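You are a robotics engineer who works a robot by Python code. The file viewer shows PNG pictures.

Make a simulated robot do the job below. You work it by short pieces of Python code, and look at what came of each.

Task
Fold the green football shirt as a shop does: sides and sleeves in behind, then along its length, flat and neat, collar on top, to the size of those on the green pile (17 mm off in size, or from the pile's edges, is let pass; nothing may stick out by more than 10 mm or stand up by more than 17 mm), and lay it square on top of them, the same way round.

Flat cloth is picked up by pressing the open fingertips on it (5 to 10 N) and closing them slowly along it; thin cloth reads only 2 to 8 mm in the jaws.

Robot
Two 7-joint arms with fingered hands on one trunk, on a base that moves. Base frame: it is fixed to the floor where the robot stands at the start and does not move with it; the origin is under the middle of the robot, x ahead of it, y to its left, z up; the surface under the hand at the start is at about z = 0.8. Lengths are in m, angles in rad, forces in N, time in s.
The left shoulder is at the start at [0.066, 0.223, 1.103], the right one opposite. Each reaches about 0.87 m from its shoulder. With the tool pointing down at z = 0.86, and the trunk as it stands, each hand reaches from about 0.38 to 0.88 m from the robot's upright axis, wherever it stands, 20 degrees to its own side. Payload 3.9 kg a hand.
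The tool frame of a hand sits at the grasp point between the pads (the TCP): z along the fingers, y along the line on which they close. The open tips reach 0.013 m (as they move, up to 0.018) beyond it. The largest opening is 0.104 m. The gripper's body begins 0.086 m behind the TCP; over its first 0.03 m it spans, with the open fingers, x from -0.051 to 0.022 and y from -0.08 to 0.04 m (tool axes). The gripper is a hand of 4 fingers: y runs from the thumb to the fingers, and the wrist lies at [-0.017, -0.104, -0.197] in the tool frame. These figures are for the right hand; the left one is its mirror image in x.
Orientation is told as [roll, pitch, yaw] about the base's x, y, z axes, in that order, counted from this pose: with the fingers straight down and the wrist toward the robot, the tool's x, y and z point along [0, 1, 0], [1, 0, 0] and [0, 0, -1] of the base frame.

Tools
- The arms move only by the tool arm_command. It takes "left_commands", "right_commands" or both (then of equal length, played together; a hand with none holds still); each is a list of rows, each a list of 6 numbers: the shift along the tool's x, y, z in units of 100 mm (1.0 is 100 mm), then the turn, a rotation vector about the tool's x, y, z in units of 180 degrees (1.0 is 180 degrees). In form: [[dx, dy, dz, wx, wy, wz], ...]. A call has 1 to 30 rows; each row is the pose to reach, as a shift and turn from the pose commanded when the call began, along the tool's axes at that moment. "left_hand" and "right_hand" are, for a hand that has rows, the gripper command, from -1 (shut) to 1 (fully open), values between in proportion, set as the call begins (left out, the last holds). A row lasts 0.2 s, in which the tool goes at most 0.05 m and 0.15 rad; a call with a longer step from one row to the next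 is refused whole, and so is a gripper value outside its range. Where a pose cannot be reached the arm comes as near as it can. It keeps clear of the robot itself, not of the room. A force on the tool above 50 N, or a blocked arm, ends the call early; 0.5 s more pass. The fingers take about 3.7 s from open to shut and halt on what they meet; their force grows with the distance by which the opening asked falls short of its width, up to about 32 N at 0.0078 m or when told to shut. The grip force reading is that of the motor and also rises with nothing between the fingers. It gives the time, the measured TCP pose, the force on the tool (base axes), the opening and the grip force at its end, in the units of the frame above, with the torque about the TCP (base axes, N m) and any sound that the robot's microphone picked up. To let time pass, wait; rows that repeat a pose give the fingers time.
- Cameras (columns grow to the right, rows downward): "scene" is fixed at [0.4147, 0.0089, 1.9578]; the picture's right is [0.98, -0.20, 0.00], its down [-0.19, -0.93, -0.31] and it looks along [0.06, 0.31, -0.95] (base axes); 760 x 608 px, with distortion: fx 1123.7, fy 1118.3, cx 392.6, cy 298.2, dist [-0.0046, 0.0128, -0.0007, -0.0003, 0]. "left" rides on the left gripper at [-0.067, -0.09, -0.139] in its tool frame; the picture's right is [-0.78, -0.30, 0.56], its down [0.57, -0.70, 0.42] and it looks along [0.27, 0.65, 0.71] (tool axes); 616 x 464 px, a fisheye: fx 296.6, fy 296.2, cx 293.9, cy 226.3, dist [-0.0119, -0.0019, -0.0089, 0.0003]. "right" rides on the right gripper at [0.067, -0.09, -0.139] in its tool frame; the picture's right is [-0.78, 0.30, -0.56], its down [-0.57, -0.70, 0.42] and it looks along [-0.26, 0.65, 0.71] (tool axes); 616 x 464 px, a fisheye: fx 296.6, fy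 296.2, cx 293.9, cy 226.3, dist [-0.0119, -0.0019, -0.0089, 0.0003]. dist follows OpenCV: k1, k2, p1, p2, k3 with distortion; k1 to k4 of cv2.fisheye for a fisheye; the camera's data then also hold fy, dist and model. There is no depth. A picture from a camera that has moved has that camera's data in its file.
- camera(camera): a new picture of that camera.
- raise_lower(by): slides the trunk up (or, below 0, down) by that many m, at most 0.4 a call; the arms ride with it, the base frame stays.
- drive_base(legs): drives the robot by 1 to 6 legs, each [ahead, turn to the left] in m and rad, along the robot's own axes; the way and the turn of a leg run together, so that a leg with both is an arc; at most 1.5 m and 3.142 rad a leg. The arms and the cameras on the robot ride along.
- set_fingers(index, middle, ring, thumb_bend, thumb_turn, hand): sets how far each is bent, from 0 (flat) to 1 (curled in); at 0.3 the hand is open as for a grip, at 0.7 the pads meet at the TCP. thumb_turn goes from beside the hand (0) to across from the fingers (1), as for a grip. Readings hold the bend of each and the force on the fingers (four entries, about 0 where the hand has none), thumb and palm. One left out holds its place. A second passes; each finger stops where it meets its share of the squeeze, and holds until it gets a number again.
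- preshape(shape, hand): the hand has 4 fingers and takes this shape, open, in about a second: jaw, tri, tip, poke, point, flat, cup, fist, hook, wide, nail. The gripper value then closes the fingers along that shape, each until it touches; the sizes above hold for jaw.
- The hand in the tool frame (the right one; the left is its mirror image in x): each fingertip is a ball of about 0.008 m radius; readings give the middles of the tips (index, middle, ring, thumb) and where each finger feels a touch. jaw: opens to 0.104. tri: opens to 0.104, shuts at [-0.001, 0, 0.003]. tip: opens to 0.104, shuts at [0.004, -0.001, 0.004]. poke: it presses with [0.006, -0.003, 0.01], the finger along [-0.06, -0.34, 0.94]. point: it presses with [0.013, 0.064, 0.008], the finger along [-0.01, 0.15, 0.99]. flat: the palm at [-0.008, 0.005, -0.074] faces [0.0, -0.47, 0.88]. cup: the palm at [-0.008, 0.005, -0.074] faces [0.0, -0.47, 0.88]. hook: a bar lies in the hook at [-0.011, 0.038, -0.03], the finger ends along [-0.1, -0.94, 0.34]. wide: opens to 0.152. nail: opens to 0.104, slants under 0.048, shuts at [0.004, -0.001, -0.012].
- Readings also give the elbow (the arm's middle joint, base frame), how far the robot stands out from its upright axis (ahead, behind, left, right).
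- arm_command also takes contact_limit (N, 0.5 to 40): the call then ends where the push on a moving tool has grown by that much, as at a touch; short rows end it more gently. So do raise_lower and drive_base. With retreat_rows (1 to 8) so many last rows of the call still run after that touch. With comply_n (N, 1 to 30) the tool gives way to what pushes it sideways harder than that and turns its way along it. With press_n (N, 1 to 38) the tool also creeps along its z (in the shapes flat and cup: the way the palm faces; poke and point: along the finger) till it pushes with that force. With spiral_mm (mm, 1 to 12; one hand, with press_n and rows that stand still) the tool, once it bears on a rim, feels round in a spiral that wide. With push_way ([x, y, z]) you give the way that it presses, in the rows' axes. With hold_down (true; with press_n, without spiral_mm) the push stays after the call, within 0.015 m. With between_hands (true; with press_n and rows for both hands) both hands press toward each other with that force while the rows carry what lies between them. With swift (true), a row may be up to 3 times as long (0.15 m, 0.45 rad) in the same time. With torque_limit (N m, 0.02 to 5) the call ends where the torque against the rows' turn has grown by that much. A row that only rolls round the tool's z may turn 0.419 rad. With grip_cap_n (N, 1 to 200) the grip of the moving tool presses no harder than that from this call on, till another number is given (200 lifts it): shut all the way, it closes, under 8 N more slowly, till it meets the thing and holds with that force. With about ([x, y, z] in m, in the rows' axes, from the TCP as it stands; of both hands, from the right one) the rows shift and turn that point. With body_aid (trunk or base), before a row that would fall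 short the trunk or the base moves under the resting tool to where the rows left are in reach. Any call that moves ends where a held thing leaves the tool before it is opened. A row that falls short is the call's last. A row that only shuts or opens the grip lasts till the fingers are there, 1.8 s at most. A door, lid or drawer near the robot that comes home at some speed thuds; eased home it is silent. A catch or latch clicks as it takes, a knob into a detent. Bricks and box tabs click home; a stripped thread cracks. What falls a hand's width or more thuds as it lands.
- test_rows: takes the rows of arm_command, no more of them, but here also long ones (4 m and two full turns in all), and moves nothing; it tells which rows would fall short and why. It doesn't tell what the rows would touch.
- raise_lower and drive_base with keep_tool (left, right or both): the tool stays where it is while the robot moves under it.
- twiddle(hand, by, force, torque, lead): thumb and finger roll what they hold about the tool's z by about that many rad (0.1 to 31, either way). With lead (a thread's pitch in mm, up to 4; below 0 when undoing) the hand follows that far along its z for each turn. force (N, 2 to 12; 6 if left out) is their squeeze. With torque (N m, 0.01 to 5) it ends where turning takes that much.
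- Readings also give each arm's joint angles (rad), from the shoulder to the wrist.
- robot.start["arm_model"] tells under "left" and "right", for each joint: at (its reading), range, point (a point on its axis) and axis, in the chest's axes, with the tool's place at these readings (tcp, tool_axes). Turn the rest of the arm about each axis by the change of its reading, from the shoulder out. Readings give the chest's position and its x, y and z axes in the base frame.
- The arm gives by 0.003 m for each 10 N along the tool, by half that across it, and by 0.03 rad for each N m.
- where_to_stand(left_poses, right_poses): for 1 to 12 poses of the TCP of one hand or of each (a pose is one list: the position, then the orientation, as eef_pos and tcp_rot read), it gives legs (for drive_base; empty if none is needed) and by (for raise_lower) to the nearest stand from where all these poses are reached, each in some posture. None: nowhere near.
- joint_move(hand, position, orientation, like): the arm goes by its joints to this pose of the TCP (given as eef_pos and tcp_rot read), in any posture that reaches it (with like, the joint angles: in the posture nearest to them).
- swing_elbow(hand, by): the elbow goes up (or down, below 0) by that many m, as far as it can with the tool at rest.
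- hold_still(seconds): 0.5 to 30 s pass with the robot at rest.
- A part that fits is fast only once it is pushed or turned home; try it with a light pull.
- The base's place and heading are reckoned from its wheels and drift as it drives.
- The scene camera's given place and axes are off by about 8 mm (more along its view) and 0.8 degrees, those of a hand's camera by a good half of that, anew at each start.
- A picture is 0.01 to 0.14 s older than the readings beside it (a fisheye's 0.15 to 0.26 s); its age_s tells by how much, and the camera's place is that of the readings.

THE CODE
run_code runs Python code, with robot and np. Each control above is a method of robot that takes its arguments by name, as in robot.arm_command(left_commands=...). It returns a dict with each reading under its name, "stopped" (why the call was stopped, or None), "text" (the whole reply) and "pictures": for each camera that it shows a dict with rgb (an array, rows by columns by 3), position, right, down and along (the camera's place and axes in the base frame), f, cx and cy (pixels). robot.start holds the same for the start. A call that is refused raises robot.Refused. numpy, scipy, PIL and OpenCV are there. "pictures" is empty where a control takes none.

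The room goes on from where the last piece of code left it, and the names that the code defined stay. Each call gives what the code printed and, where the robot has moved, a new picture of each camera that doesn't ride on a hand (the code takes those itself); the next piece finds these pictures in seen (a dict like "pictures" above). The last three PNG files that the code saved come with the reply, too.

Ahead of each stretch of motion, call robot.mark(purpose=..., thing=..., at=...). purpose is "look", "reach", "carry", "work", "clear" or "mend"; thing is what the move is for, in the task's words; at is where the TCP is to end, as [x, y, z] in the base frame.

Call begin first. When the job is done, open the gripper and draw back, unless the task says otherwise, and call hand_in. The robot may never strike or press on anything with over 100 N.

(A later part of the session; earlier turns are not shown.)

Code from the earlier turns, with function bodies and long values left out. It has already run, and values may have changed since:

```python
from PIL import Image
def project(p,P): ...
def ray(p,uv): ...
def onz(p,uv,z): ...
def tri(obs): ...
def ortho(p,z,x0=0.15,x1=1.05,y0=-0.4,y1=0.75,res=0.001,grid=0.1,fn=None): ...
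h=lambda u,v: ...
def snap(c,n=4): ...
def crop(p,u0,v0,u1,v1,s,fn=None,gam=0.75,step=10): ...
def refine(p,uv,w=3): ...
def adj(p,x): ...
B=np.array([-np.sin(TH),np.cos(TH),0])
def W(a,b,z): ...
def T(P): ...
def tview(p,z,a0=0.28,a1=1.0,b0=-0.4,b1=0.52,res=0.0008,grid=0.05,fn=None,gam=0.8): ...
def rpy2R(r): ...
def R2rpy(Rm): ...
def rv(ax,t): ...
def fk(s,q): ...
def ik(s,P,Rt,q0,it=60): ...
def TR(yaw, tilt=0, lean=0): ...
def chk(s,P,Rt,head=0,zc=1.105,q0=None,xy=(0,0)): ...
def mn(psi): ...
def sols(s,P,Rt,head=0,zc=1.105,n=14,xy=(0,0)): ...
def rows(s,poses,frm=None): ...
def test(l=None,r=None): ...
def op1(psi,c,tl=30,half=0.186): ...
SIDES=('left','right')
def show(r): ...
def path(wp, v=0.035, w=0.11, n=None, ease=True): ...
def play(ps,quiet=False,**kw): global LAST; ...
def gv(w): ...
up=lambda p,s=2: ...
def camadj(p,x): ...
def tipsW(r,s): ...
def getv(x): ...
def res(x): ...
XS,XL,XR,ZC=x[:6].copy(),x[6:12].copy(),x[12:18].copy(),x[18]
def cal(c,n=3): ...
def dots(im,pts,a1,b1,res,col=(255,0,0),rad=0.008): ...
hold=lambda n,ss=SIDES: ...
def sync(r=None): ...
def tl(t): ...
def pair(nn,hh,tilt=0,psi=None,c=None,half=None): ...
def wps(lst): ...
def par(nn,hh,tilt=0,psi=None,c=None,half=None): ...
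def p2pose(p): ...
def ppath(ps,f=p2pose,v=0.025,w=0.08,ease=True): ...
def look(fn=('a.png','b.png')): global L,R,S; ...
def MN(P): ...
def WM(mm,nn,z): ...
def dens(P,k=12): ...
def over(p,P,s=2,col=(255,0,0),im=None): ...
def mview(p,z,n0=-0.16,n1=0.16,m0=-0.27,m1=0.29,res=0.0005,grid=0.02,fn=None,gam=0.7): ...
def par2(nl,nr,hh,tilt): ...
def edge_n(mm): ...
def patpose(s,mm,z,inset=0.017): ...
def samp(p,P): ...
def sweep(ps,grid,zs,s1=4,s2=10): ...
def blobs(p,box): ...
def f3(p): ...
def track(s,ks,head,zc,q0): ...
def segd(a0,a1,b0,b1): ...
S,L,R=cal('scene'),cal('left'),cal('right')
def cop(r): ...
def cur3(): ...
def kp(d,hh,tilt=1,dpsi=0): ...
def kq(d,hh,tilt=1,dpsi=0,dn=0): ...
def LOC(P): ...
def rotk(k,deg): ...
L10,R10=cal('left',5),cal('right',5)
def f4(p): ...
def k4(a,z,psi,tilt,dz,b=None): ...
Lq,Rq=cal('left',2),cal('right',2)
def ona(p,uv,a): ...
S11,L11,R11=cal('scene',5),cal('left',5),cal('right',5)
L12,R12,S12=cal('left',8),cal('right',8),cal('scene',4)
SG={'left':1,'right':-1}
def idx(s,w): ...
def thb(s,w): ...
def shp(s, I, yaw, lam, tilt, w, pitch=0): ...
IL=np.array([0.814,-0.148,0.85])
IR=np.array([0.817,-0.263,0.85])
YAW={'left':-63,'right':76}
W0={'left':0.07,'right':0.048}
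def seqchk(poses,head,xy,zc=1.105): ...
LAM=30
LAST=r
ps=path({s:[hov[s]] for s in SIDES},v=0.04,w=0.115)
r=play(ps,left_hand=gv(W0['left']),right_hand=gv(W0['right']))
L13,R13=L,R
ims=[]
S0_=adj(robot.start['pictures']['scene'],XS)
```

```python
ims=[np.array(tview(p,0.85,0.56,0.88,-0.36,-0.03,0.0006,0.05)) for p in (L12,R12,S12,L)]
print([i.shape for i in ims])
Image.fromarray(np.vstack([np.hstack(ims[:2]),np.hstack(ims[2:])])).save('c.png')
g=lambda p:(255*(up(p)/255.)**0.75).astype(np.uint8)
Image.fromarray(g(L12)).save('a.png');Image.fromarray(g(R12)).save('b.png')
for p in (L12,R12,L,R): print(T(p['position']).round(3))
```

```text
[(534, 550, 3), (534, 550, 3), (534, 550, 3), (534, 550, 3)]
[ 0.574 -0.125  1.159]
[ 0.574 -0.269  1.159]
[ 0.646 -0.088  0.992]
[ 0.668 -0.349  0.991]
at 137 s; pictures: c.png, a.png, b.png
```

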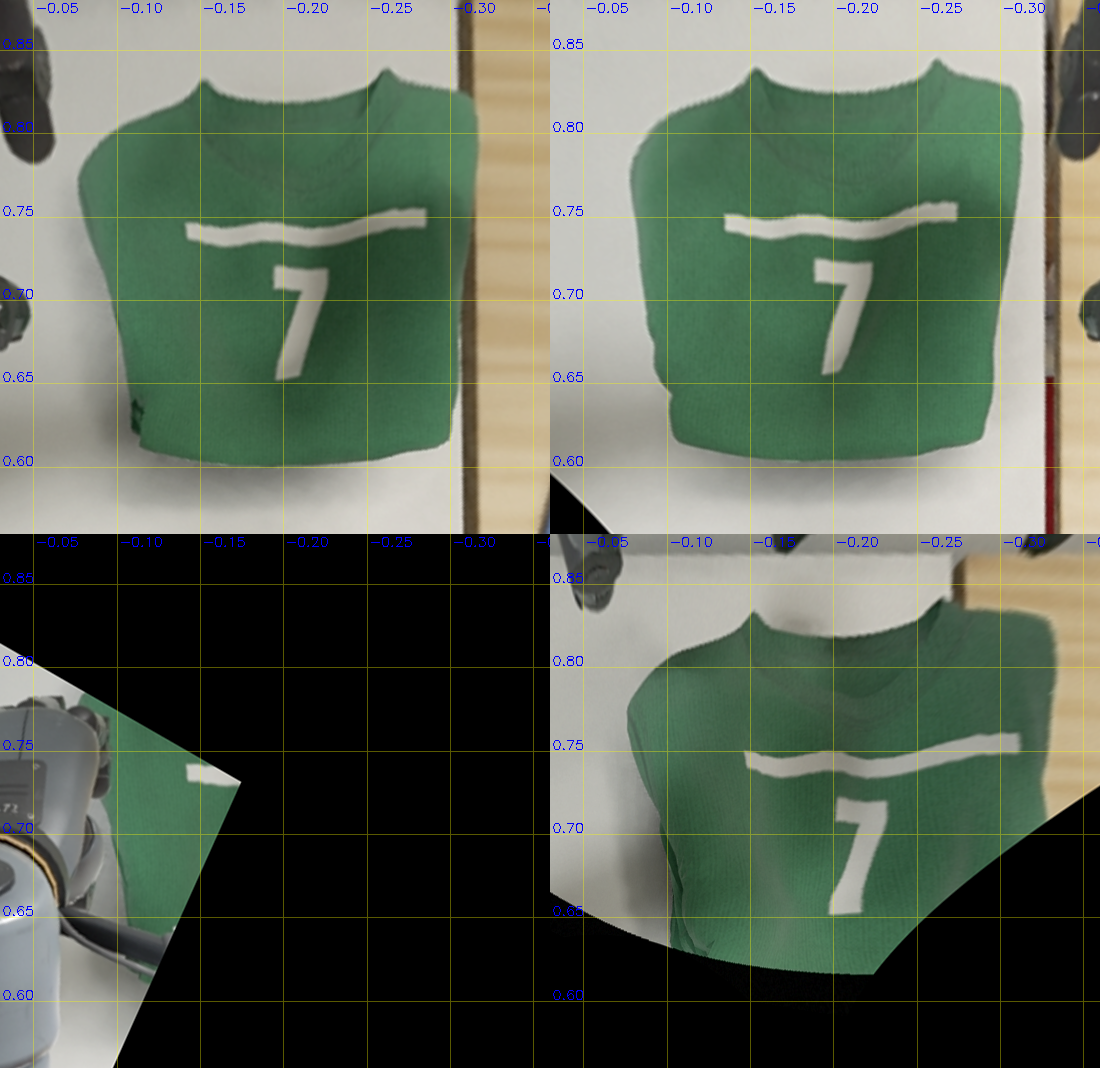

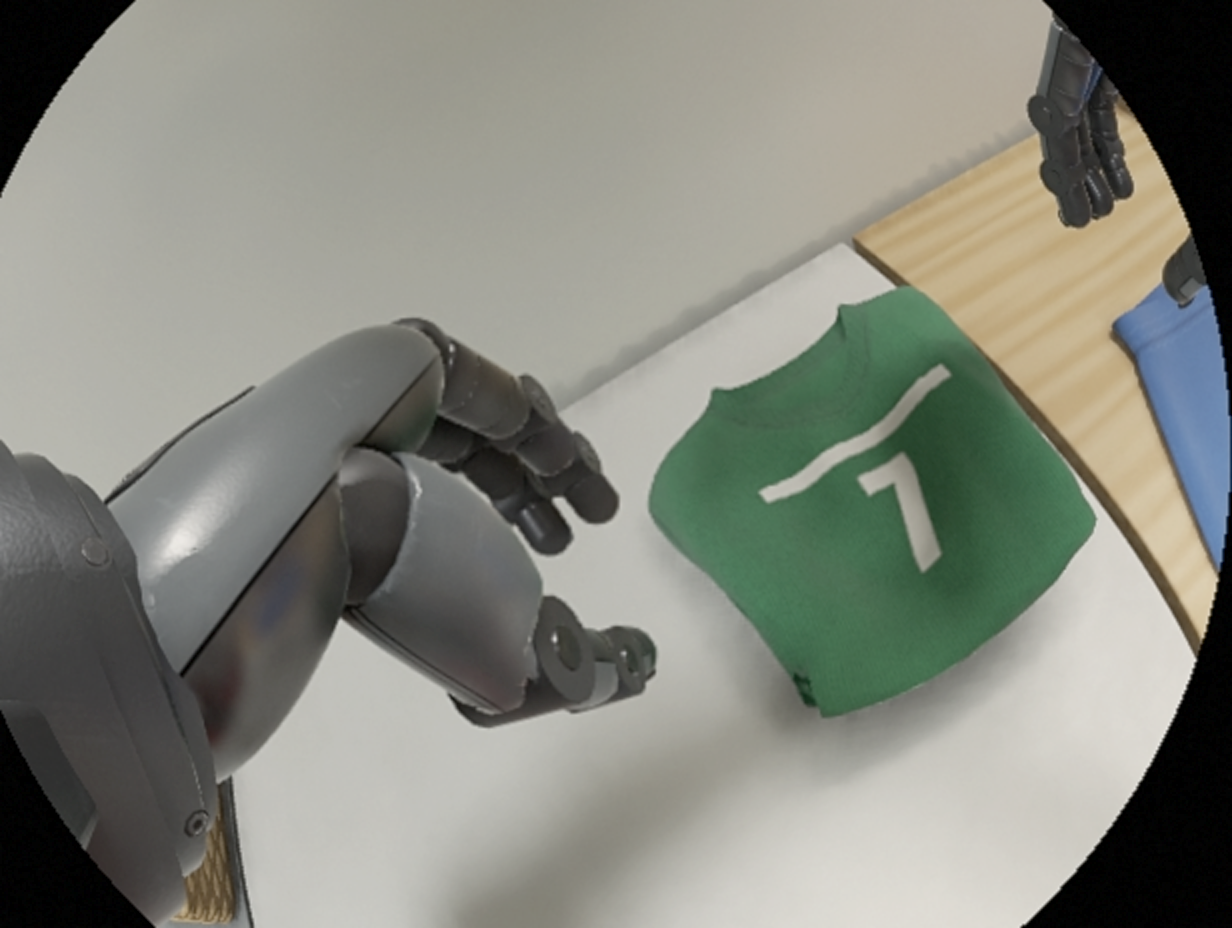

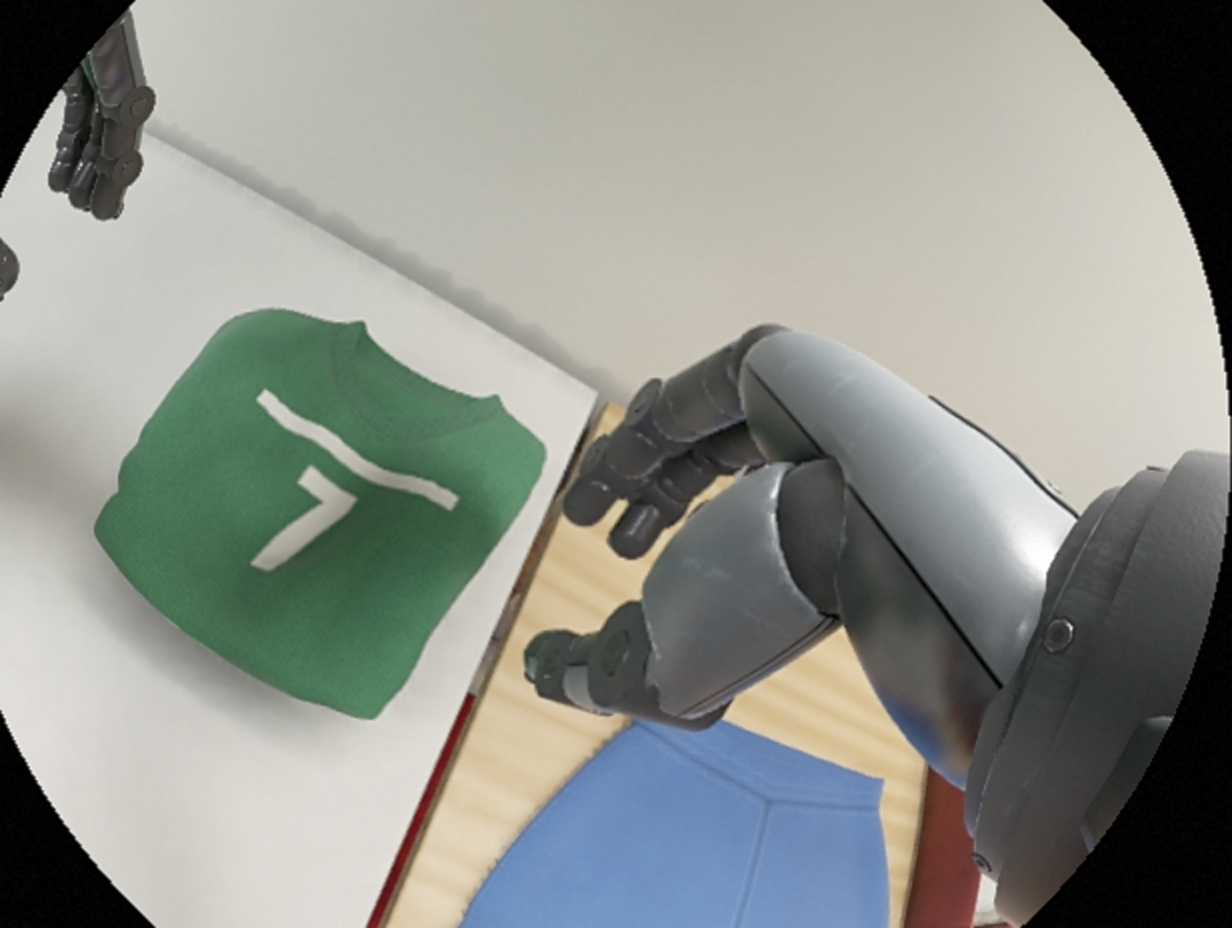

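```python
L=cal('left',8);R=cal('right',8)
a=crop(L,310,140,616,345,4,'a.png',gam=0.6,step=20)
b=crop(R,0,80,300,320,4,'b.png',gam=0.6,step=20)
g2=lambda p:(255*(p['rgb']/255.)**0.7).astype(np.uint8)
Image.fromarray(np.vstack([np.hstack([g2(L10),g2(R10)]),np.hstack([g2(Lq),g2(Rq)]),np.hstack([g2(L11),g2(R11)])])).save('c.png')
```

```text
at 137 s; pictures: a.png, b.png, c.png
```

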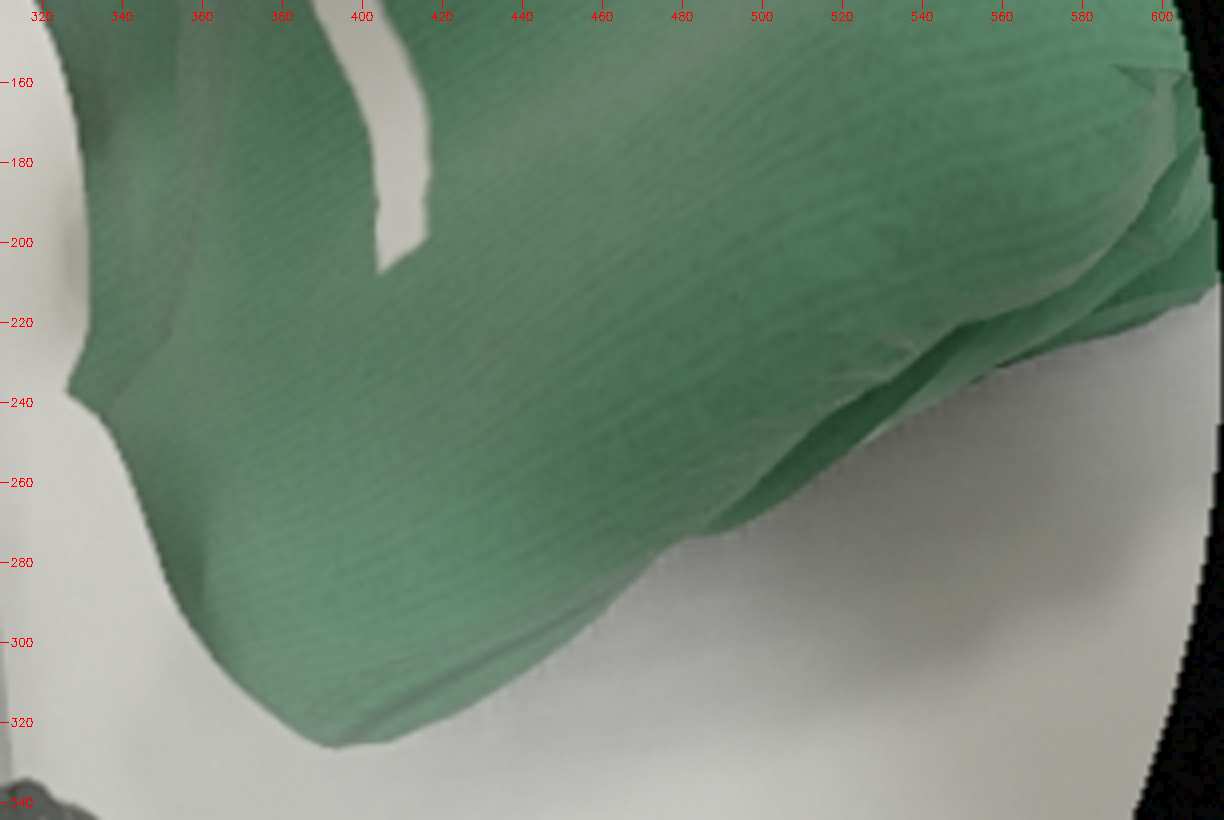

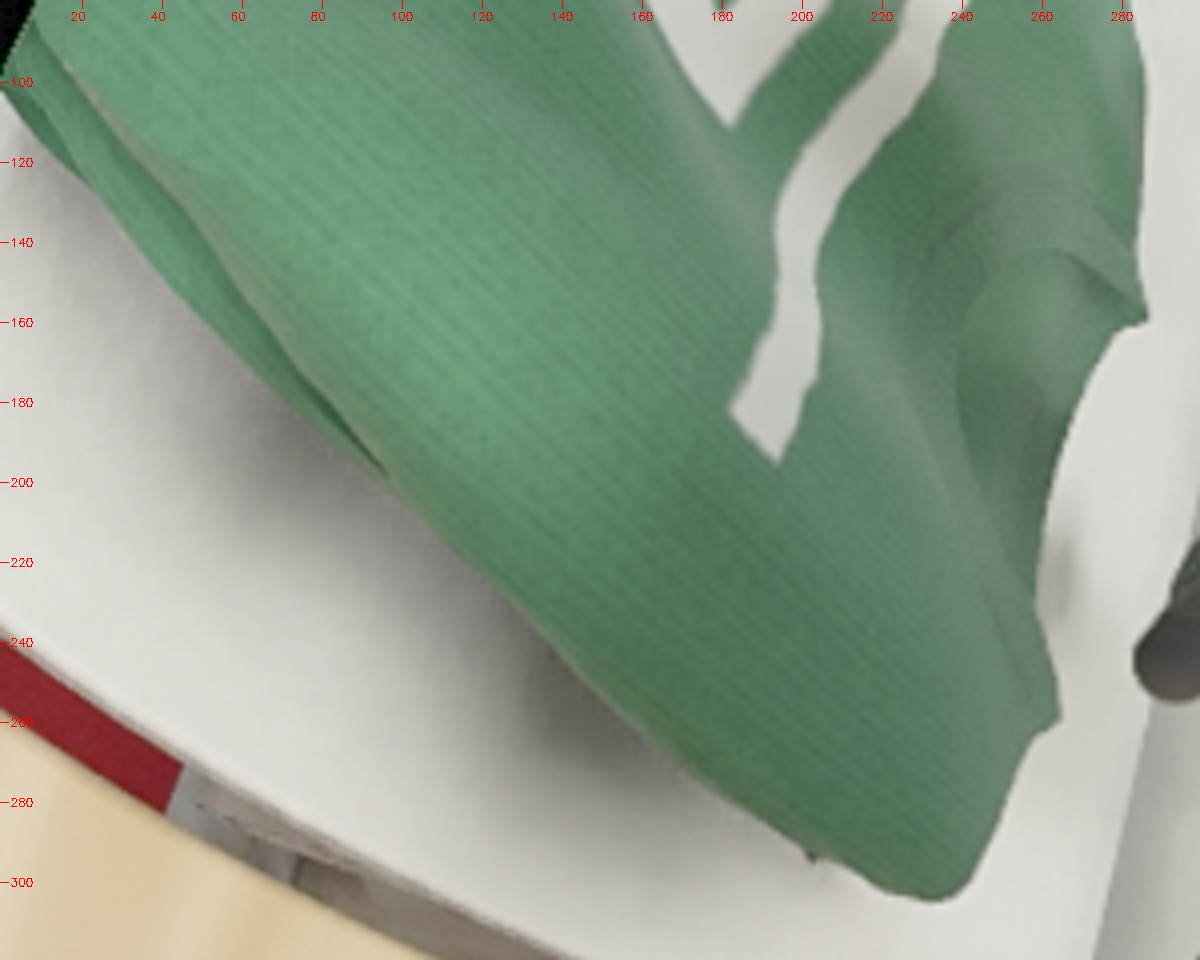

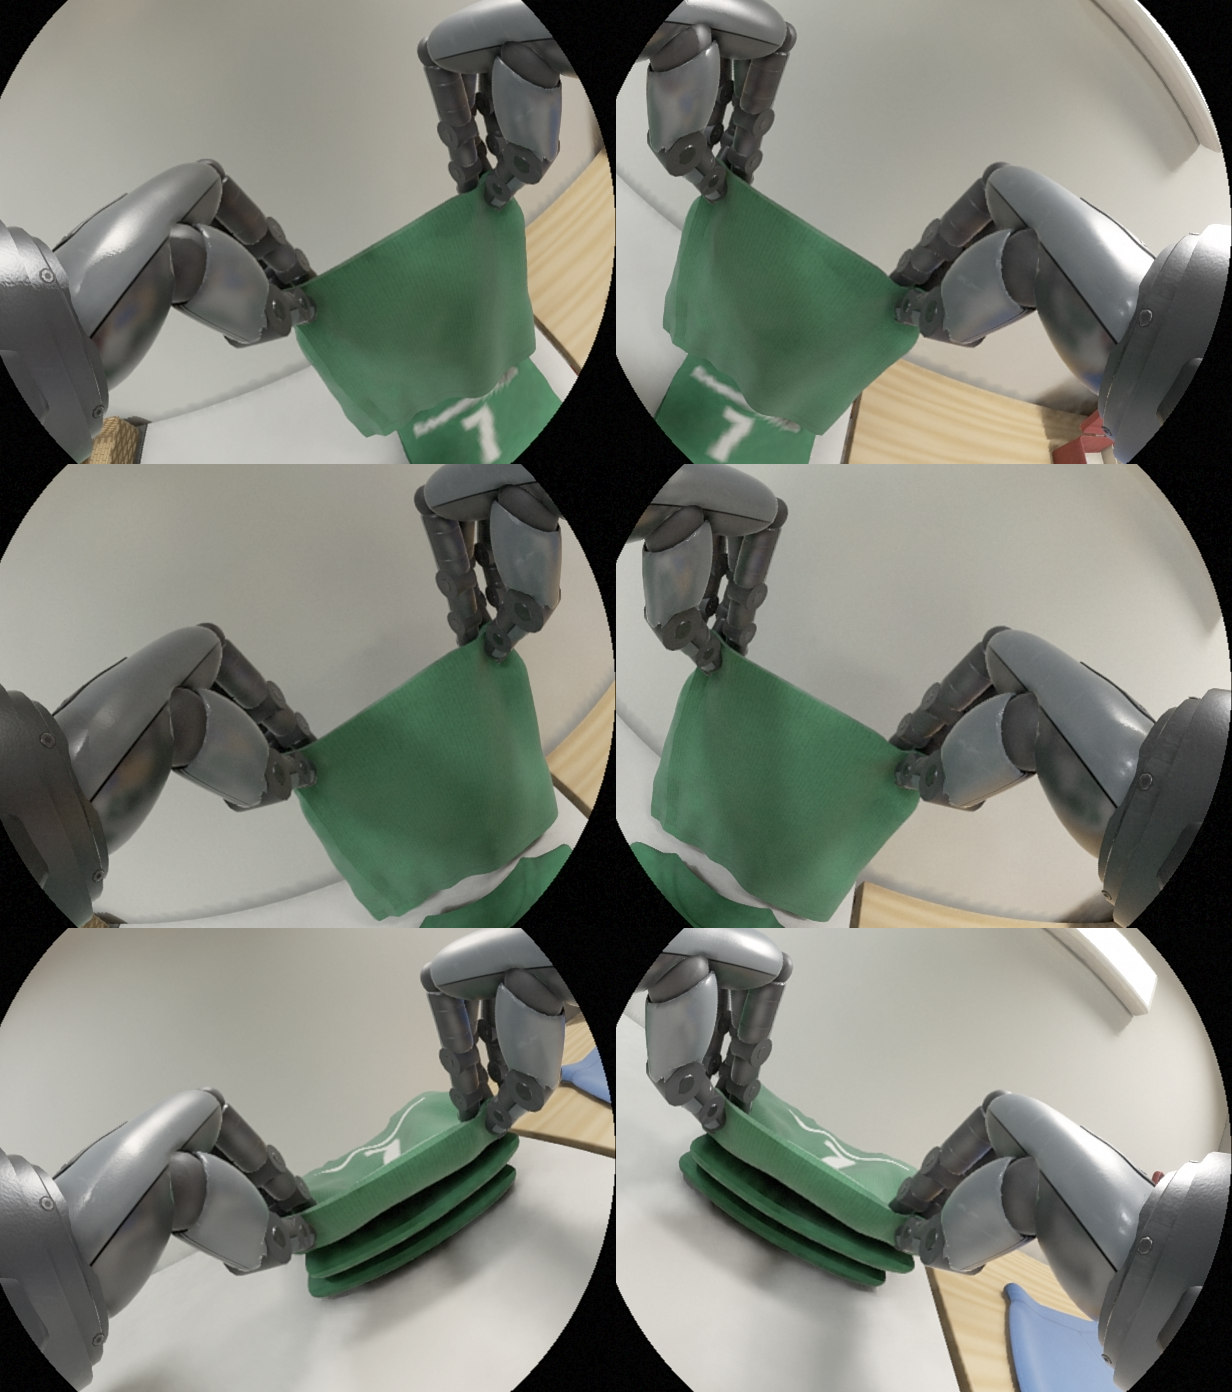

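```python
crop(Lq,280,150,616,464,3.5,'a.png',gam=0.55,step=20)
crop(Rq,0,150,336,464,3.5,'b.png',gam=0.55,step=20)
a=crop(L10,280,150,616,464,2.2,None,gam=0.55,step=20);b=crop(R10,0,150,336,464,2.2,None,gam=0.55,step=20)
Image.fromarray(np.hstack([a,b])).save('c.png')
for o in ([(Lq,(383,456)),(Rq,(36,346))],[(Lq,(557,356)),(Rq,(206,456))],[(L10,(368,436)),(R10,(48,325))]):
    X,e=tri(o);print(T(X).round(3),np.round(e,4))
```

```text
[ 0.827 -0.118  0.882] [0.0042 0.0042]
[ 0.837 -0.288  0.852] [0.0033 0.0033]
[ 0.722 -0.097  0.926] [0.0032 0.0032]
at 137 s; pictures: a.png, b.png, c.png
```

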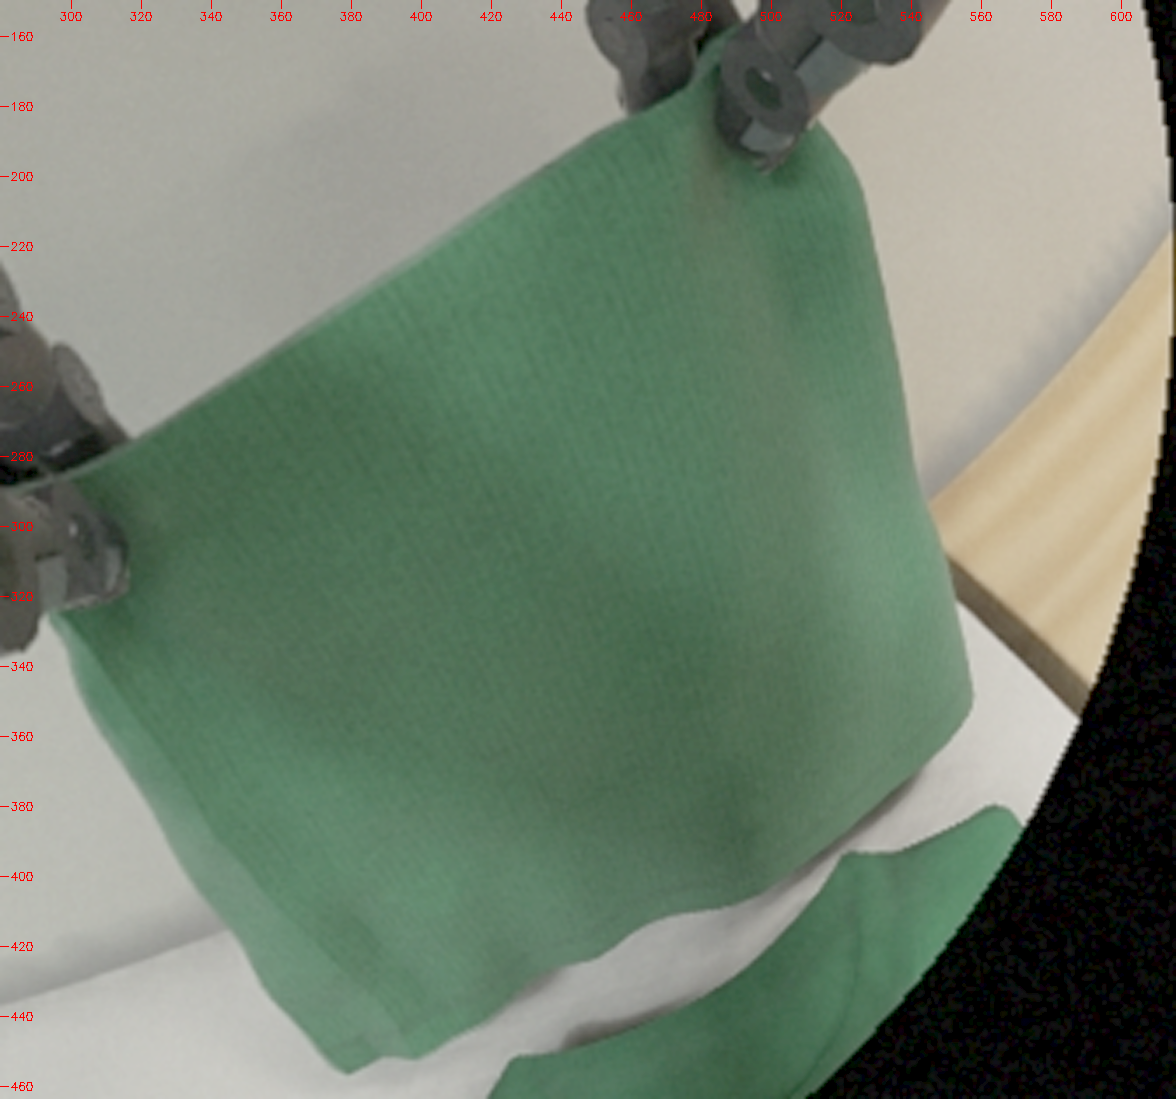

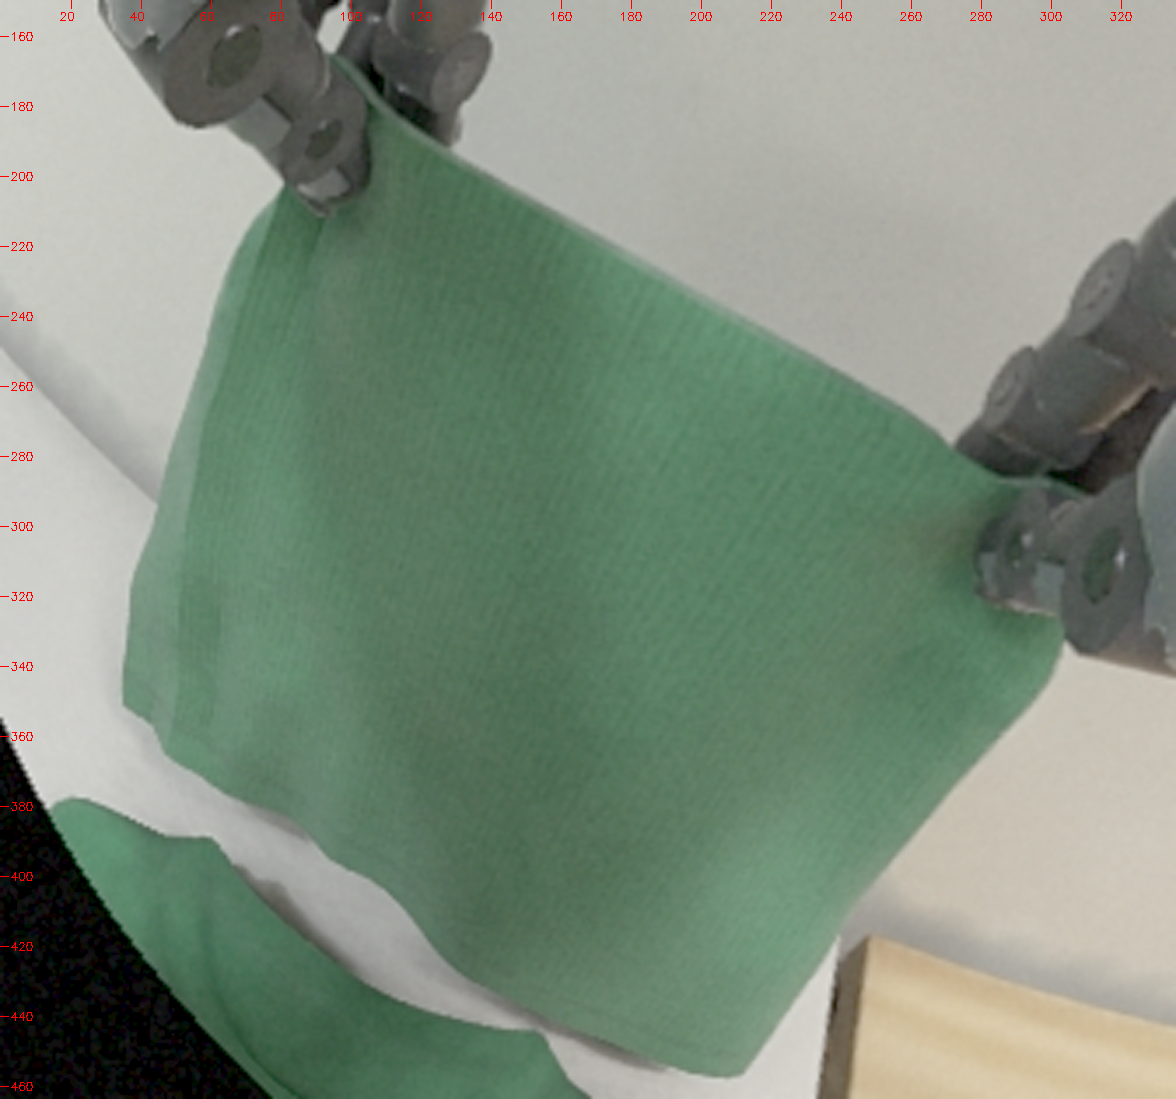

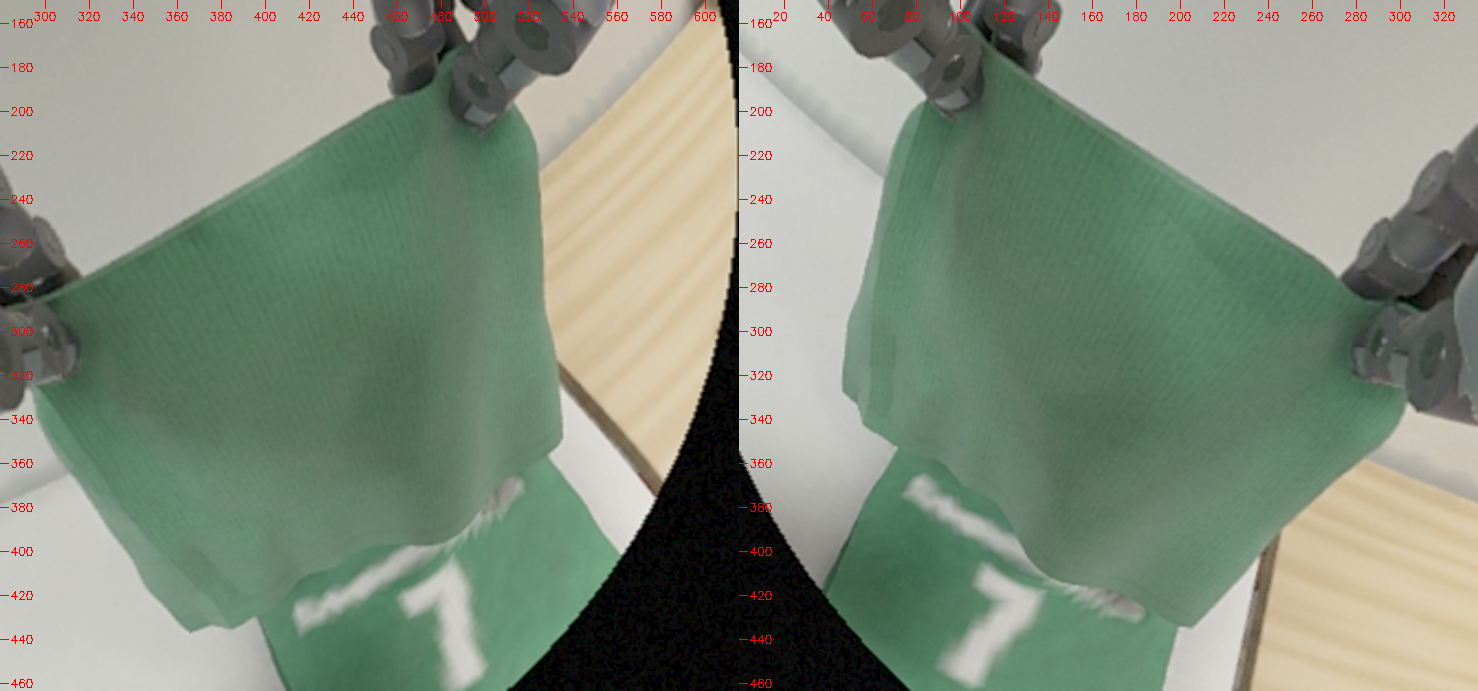

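```python
for nm,o in dict(hemL=[(Lq,(399,451)),(Rq,(48,365))],colL=[(Lq,(379,456)),(Rq,(35,352))],hemR=[(Lq,(557,353)),(Rq,(211,457))],pL=[(Lq,(426,452)),(Rq,(60,389))],pR=[(Lq,(522,393)),(Rq,(155,445))],
   hemL10=[(L10,(385,435)),(R10,(57,343))],colL10=[(L10,(366,436)),(R10,(47,328))],hemR10=[(L10,(535,349)),(R10,(205,434))]).items():
    X,e=tri(o);print(nm,T(X).round(3),np.round(e,4))
print(T(Lq['position']),T(Rq['position']))
for z in (0.81,0.83,0.85): print(z,T(onz(R,(202.5,294),z)).round(3))
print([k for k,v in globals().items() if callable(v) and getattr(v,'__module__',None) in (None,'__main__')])
```

```text
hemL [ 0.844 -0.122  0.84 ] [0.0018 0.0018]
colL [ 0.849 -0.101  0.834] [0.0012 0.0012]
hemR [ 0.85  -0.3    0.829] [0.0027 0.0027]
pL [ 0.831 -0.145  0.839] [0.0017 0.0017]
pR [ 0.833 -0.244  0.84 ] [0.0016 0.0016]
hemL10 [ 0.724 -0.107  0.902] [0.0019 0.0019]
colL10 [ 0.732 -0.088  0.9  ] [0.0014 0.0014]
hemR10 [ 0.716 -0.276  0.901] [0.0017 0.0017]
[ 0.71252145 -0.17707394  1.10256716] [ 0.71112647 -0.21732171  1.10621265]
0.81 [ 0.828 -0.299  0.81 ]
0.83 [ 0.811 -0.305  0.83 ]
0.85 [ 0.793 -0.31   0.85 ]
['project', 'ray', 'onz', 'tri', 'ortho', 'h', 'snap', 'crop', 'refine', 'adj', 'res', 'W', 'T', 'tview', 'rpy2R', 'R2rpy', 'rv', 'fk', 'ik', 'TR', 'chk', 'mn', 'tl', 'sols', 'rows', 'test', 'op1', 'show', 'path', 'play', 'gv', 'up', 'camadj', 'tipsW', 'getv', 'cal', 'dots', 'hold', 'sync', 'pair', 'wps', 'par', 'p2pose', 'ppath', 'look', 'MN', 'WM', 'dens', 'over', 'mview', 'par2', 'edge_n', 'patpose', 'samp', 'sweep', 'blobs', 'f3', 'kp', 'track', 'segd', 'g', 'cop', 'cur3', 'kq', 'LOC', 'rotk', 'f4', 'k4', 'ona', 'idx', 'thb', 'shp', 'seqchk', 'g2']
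at 137 s; pictures: none, as the robot has not moved
```

```python
def tips(s,po,w):
    P,Rm=po; return T(P+Rm@idx(s,w)),T(P+Rm@thb(s,w))
PL=dict(left=[0.809,-0.150,0.853,-60,3,0.07],right=[0.815,-0.260,0.853,78,-3,0.048])
def sp(s,q,pitch=0): return shp(s,np.array(q[:3]),q[3],LAM,q[4],q[5],pitch)
pts={}
for s in SIDES:
    pts[s]=tips(s,sp(s,PL[s]),PL[s][5]); print(s,np.round(pts[s],4))
ims=[]
for p,z in ((L,0.85),(R,0.858),(L12,0.855)):
    im=np.array(tview(p,z,0.72,0.87,-0.36,-0.03,0.0003,0.05)).copy()
    dots(im,[q for s in SIDES for q in pts[s]],0.87,-0.03,0.0003)
    ims.append(im)
Image.fromarray(np.vstack(ims)).save('a.png')
print(test([sp('left',PL['left'])],[sp('right',PL['right'])]))
```

```text
left [[ 0.809  -0.15    0.853 ]
 [ 0.7726 -0.0703  0.8544]]
right [[ 0.815  -0.26    0.853 ]
 [ 0.8088 -0.3248  0.8618]]
every row is in reach
left fingertips at the last pose, as now bent (base frame): [[0.821, 0.029, 0.852], [0.836, 0.041, 0.863], [0.848, 0.054, 0.877], [0.77, 0.098, 0.854]]
right fingertips at the last pose, as now bent (base frame): [[0.851, -0.077, 0.852], [0.87, -0.076, 0.863], [0.886, -0.075, 0.877], [0.86, -0.142, 0.862]]
at 137 s; pictures: scene, a.png
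```

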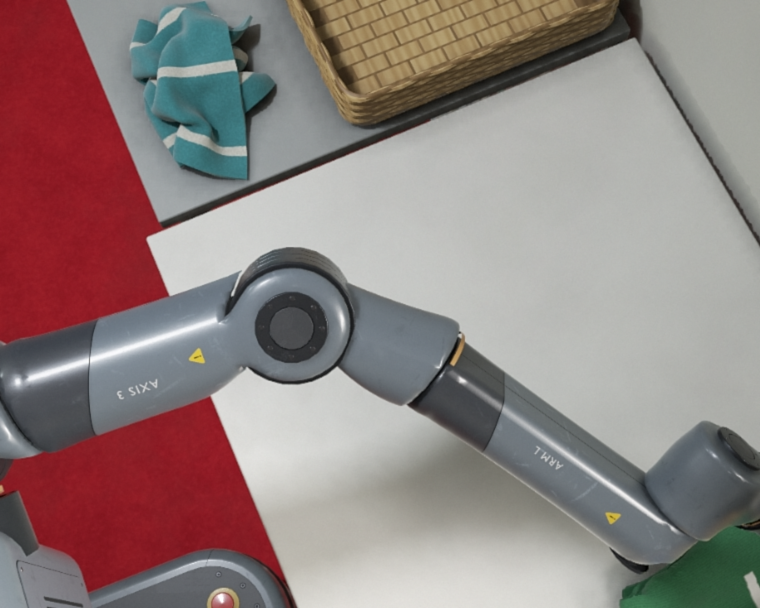

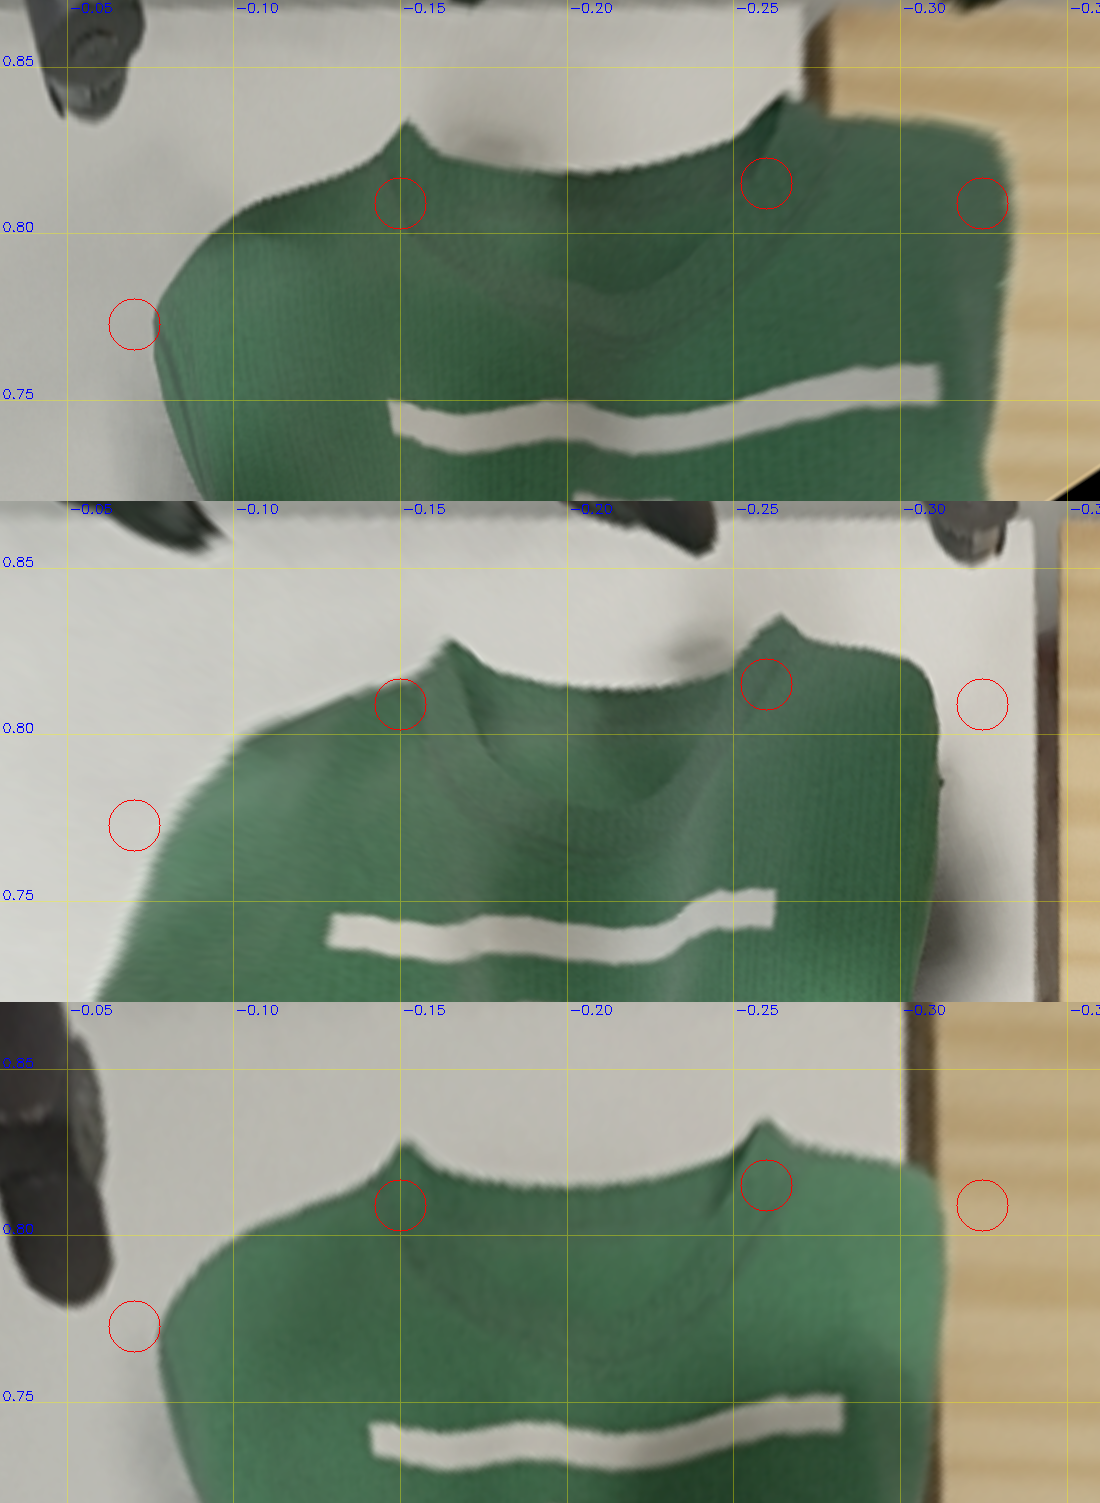

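```python
PL=dict(left=[0.808,-0.150,0.853,-61,2,0.075],right=[0.815,-0.260,0.853,76,-2,0.048])
for s in SIDES: print(s,np.round(tips(s,sp(s,PL[s]),PL[s][5]),4))
mid={s:sp(s,np.array(PL[s])+[0,0,0.022,0,0,0]) for s in SIDES}
ps=path({s:[mid[s],sp(s,PL[s])] for s in SIDES},v=0.007,w=0.05)
print(len(ps['left']))
robot.mark(purpose='mend',thing='green football shirt',at=list(ps['left'][-1][0]))
r=play(ps,contact_limit=3,left_hand=gv(0.075))
for s in SIDES: print(s,T(tipsW(r,s)).round(4) if tipsW(r,s).ndim==1 else np.array([T(q) for q in tipsW(r,s)]).round(4))
look()
```

```text
left [[ 0.808  -0.15    0.853 ]
 [ 0.7707 -0.0653  0.8558]]
right [[ 0.815  -0.26    0.853 ]
 [ 0.8065 -0.3246  0.8607]]
9
t 139.4 stopped stopped in row 9 (right hand): the force on the tool changed by as much as was asked; the commanded pose now lies on the row's line, as far along as the tool got
left [ 0.7917 -0.1079  0.8636] rot [ 29.9  -2.1 -48.6] F [0.4, -0.1, 0.3] w 0.075 g 0.1 ff [0.0, 0.0, 0.0, 0.1, 0.0, 0.0]
right [ 0.8125 -0.2925  0.8677] rot [-29.9   1.5  88.7] F [0.1, -0.7, 2.1] w 0.0468 g 0.0 ff [0.0, 0.0, 0.0, 0.1, 0.1, 0.0]
left [[ 0.8073 -0.1512  0.8557]
 [ 0.8234 -0.1414  0.868 ]
 [ 0.8398 -0.1334  0.8816]
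 [ 0.7709 -0.0668  0.8597]]
right [[ 0.8127 -0.2612  0.8584]
 [ 0.8317 -0.2643  0.8694]
 [ 0.8469 -0.2681  0.8831]
 [ 0.8062 -0.3251  0.8661]]
at 139 s; pictures: scene, a.png, b.png
```

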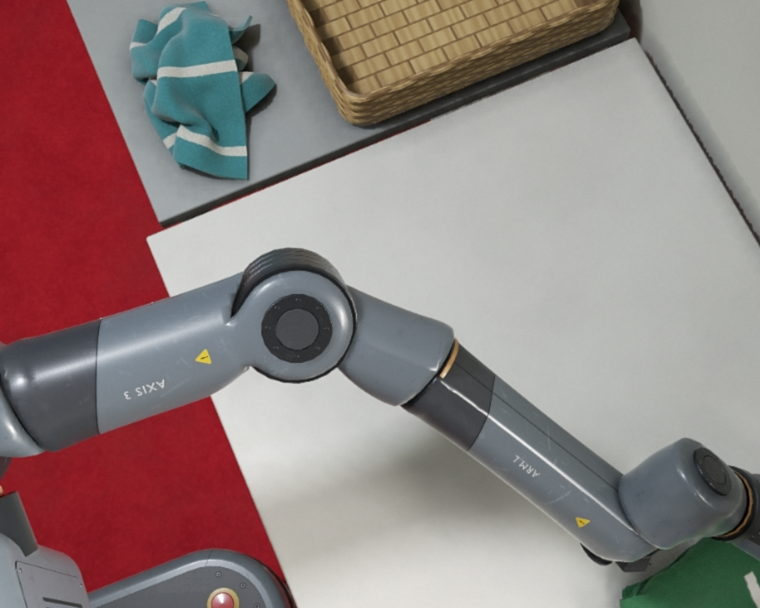

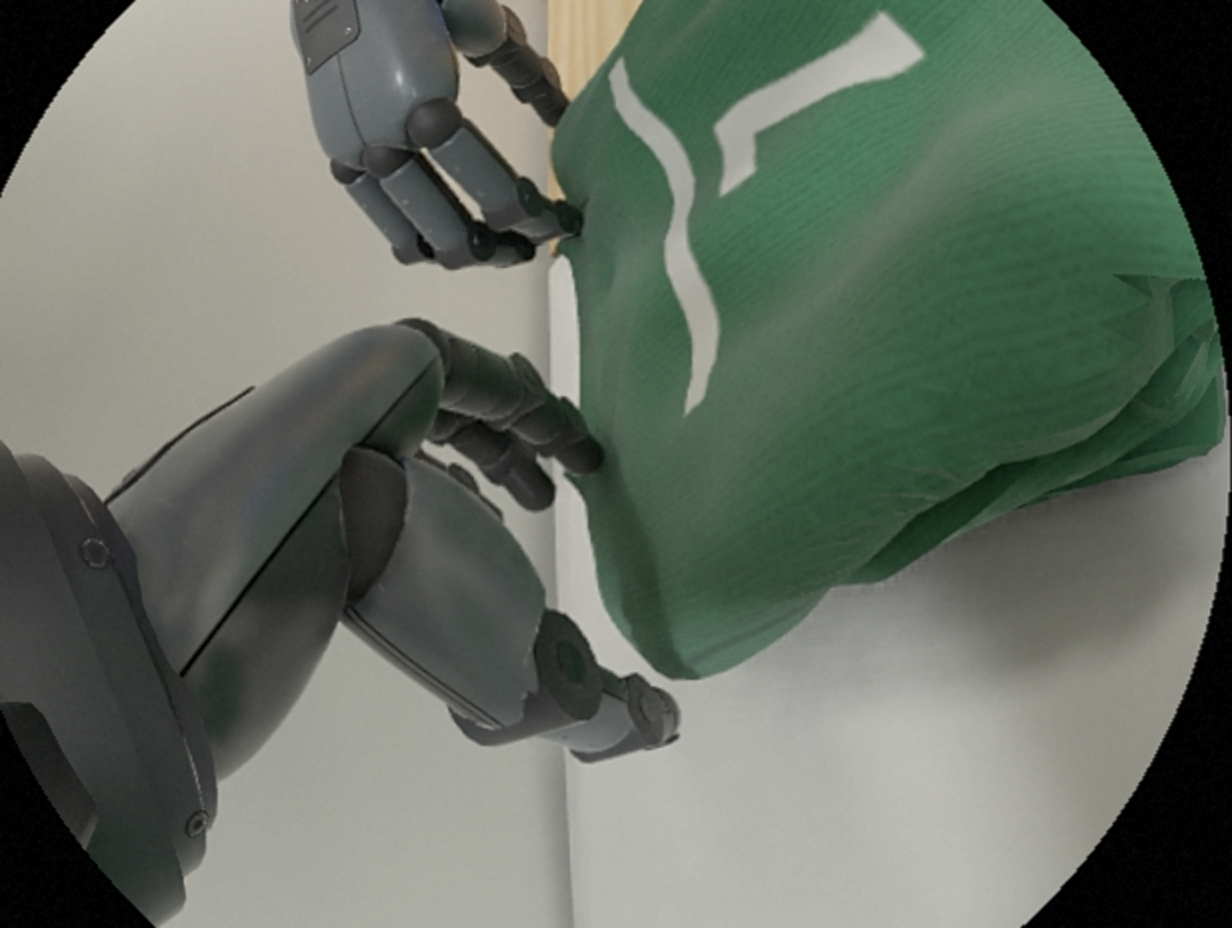

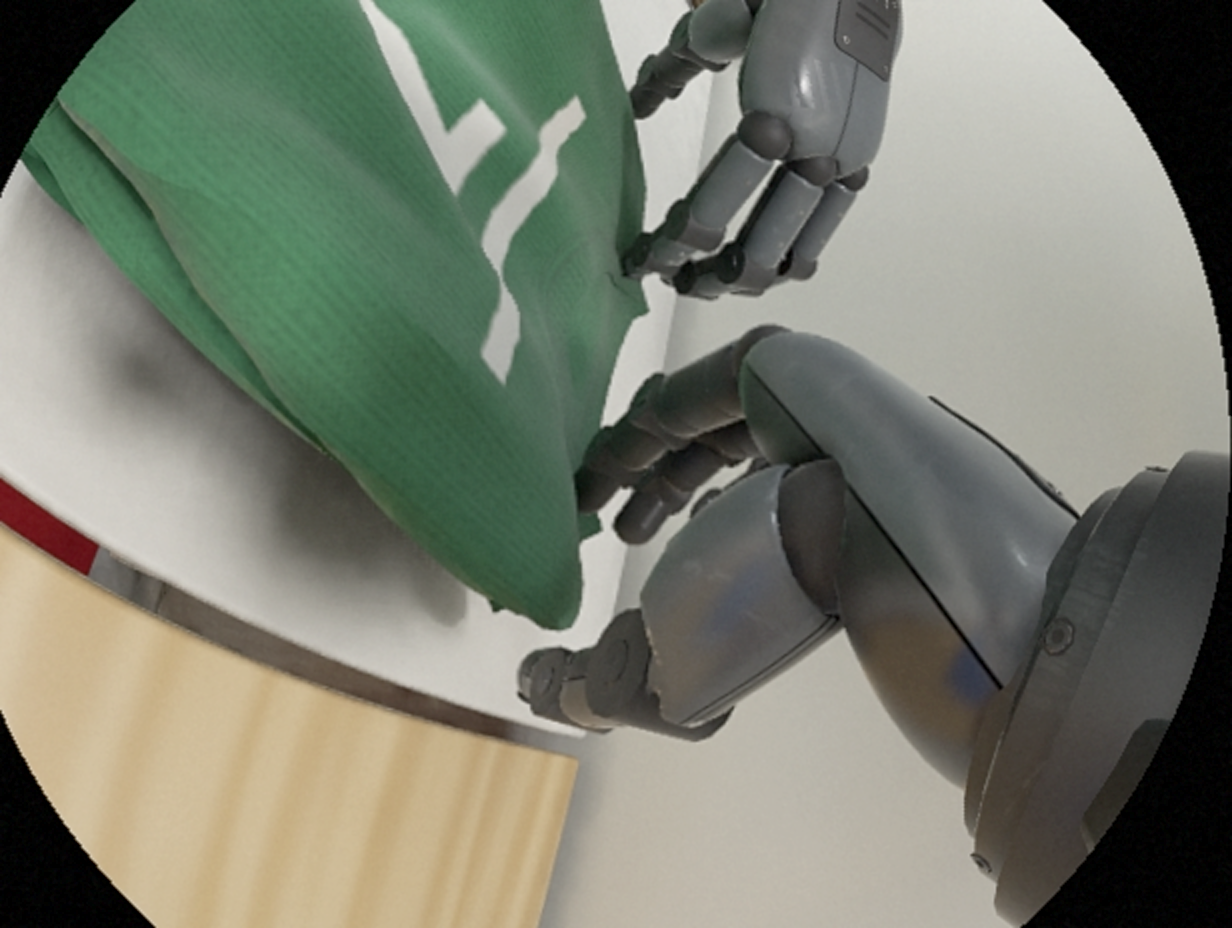

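```python
L14,R14=cal('left',6),cal('right',6)
for nm,o in dict(tip=[(R13,(202.5,294)),(R14,(247.5,304))],cl=[(L13,(394,326)),(L14,(343,339))],cr=[(R13,(236,304)),(R14,(281,314))]).items():
    X,e=tri(o);print(nm,T(X).round(4),np.round(e,4))
crop(L14,260,180,460,390,5,'a.png',gam=0.6,step=20)
crop(R14,160,180,360,390,5,'b.png',gam=0.6,step=20)
```

```text
tip [ 0.7896 -0.3111  0.8537] [0.0001 0.0001]
cl [ 0.7936 -0.074   0.8274] [0.0004 0.0004]
cr [ 0.8163 -0.3079  0.8589] [0.0002 0.0002]
at 139 s; pictures: a.png, b.png
```

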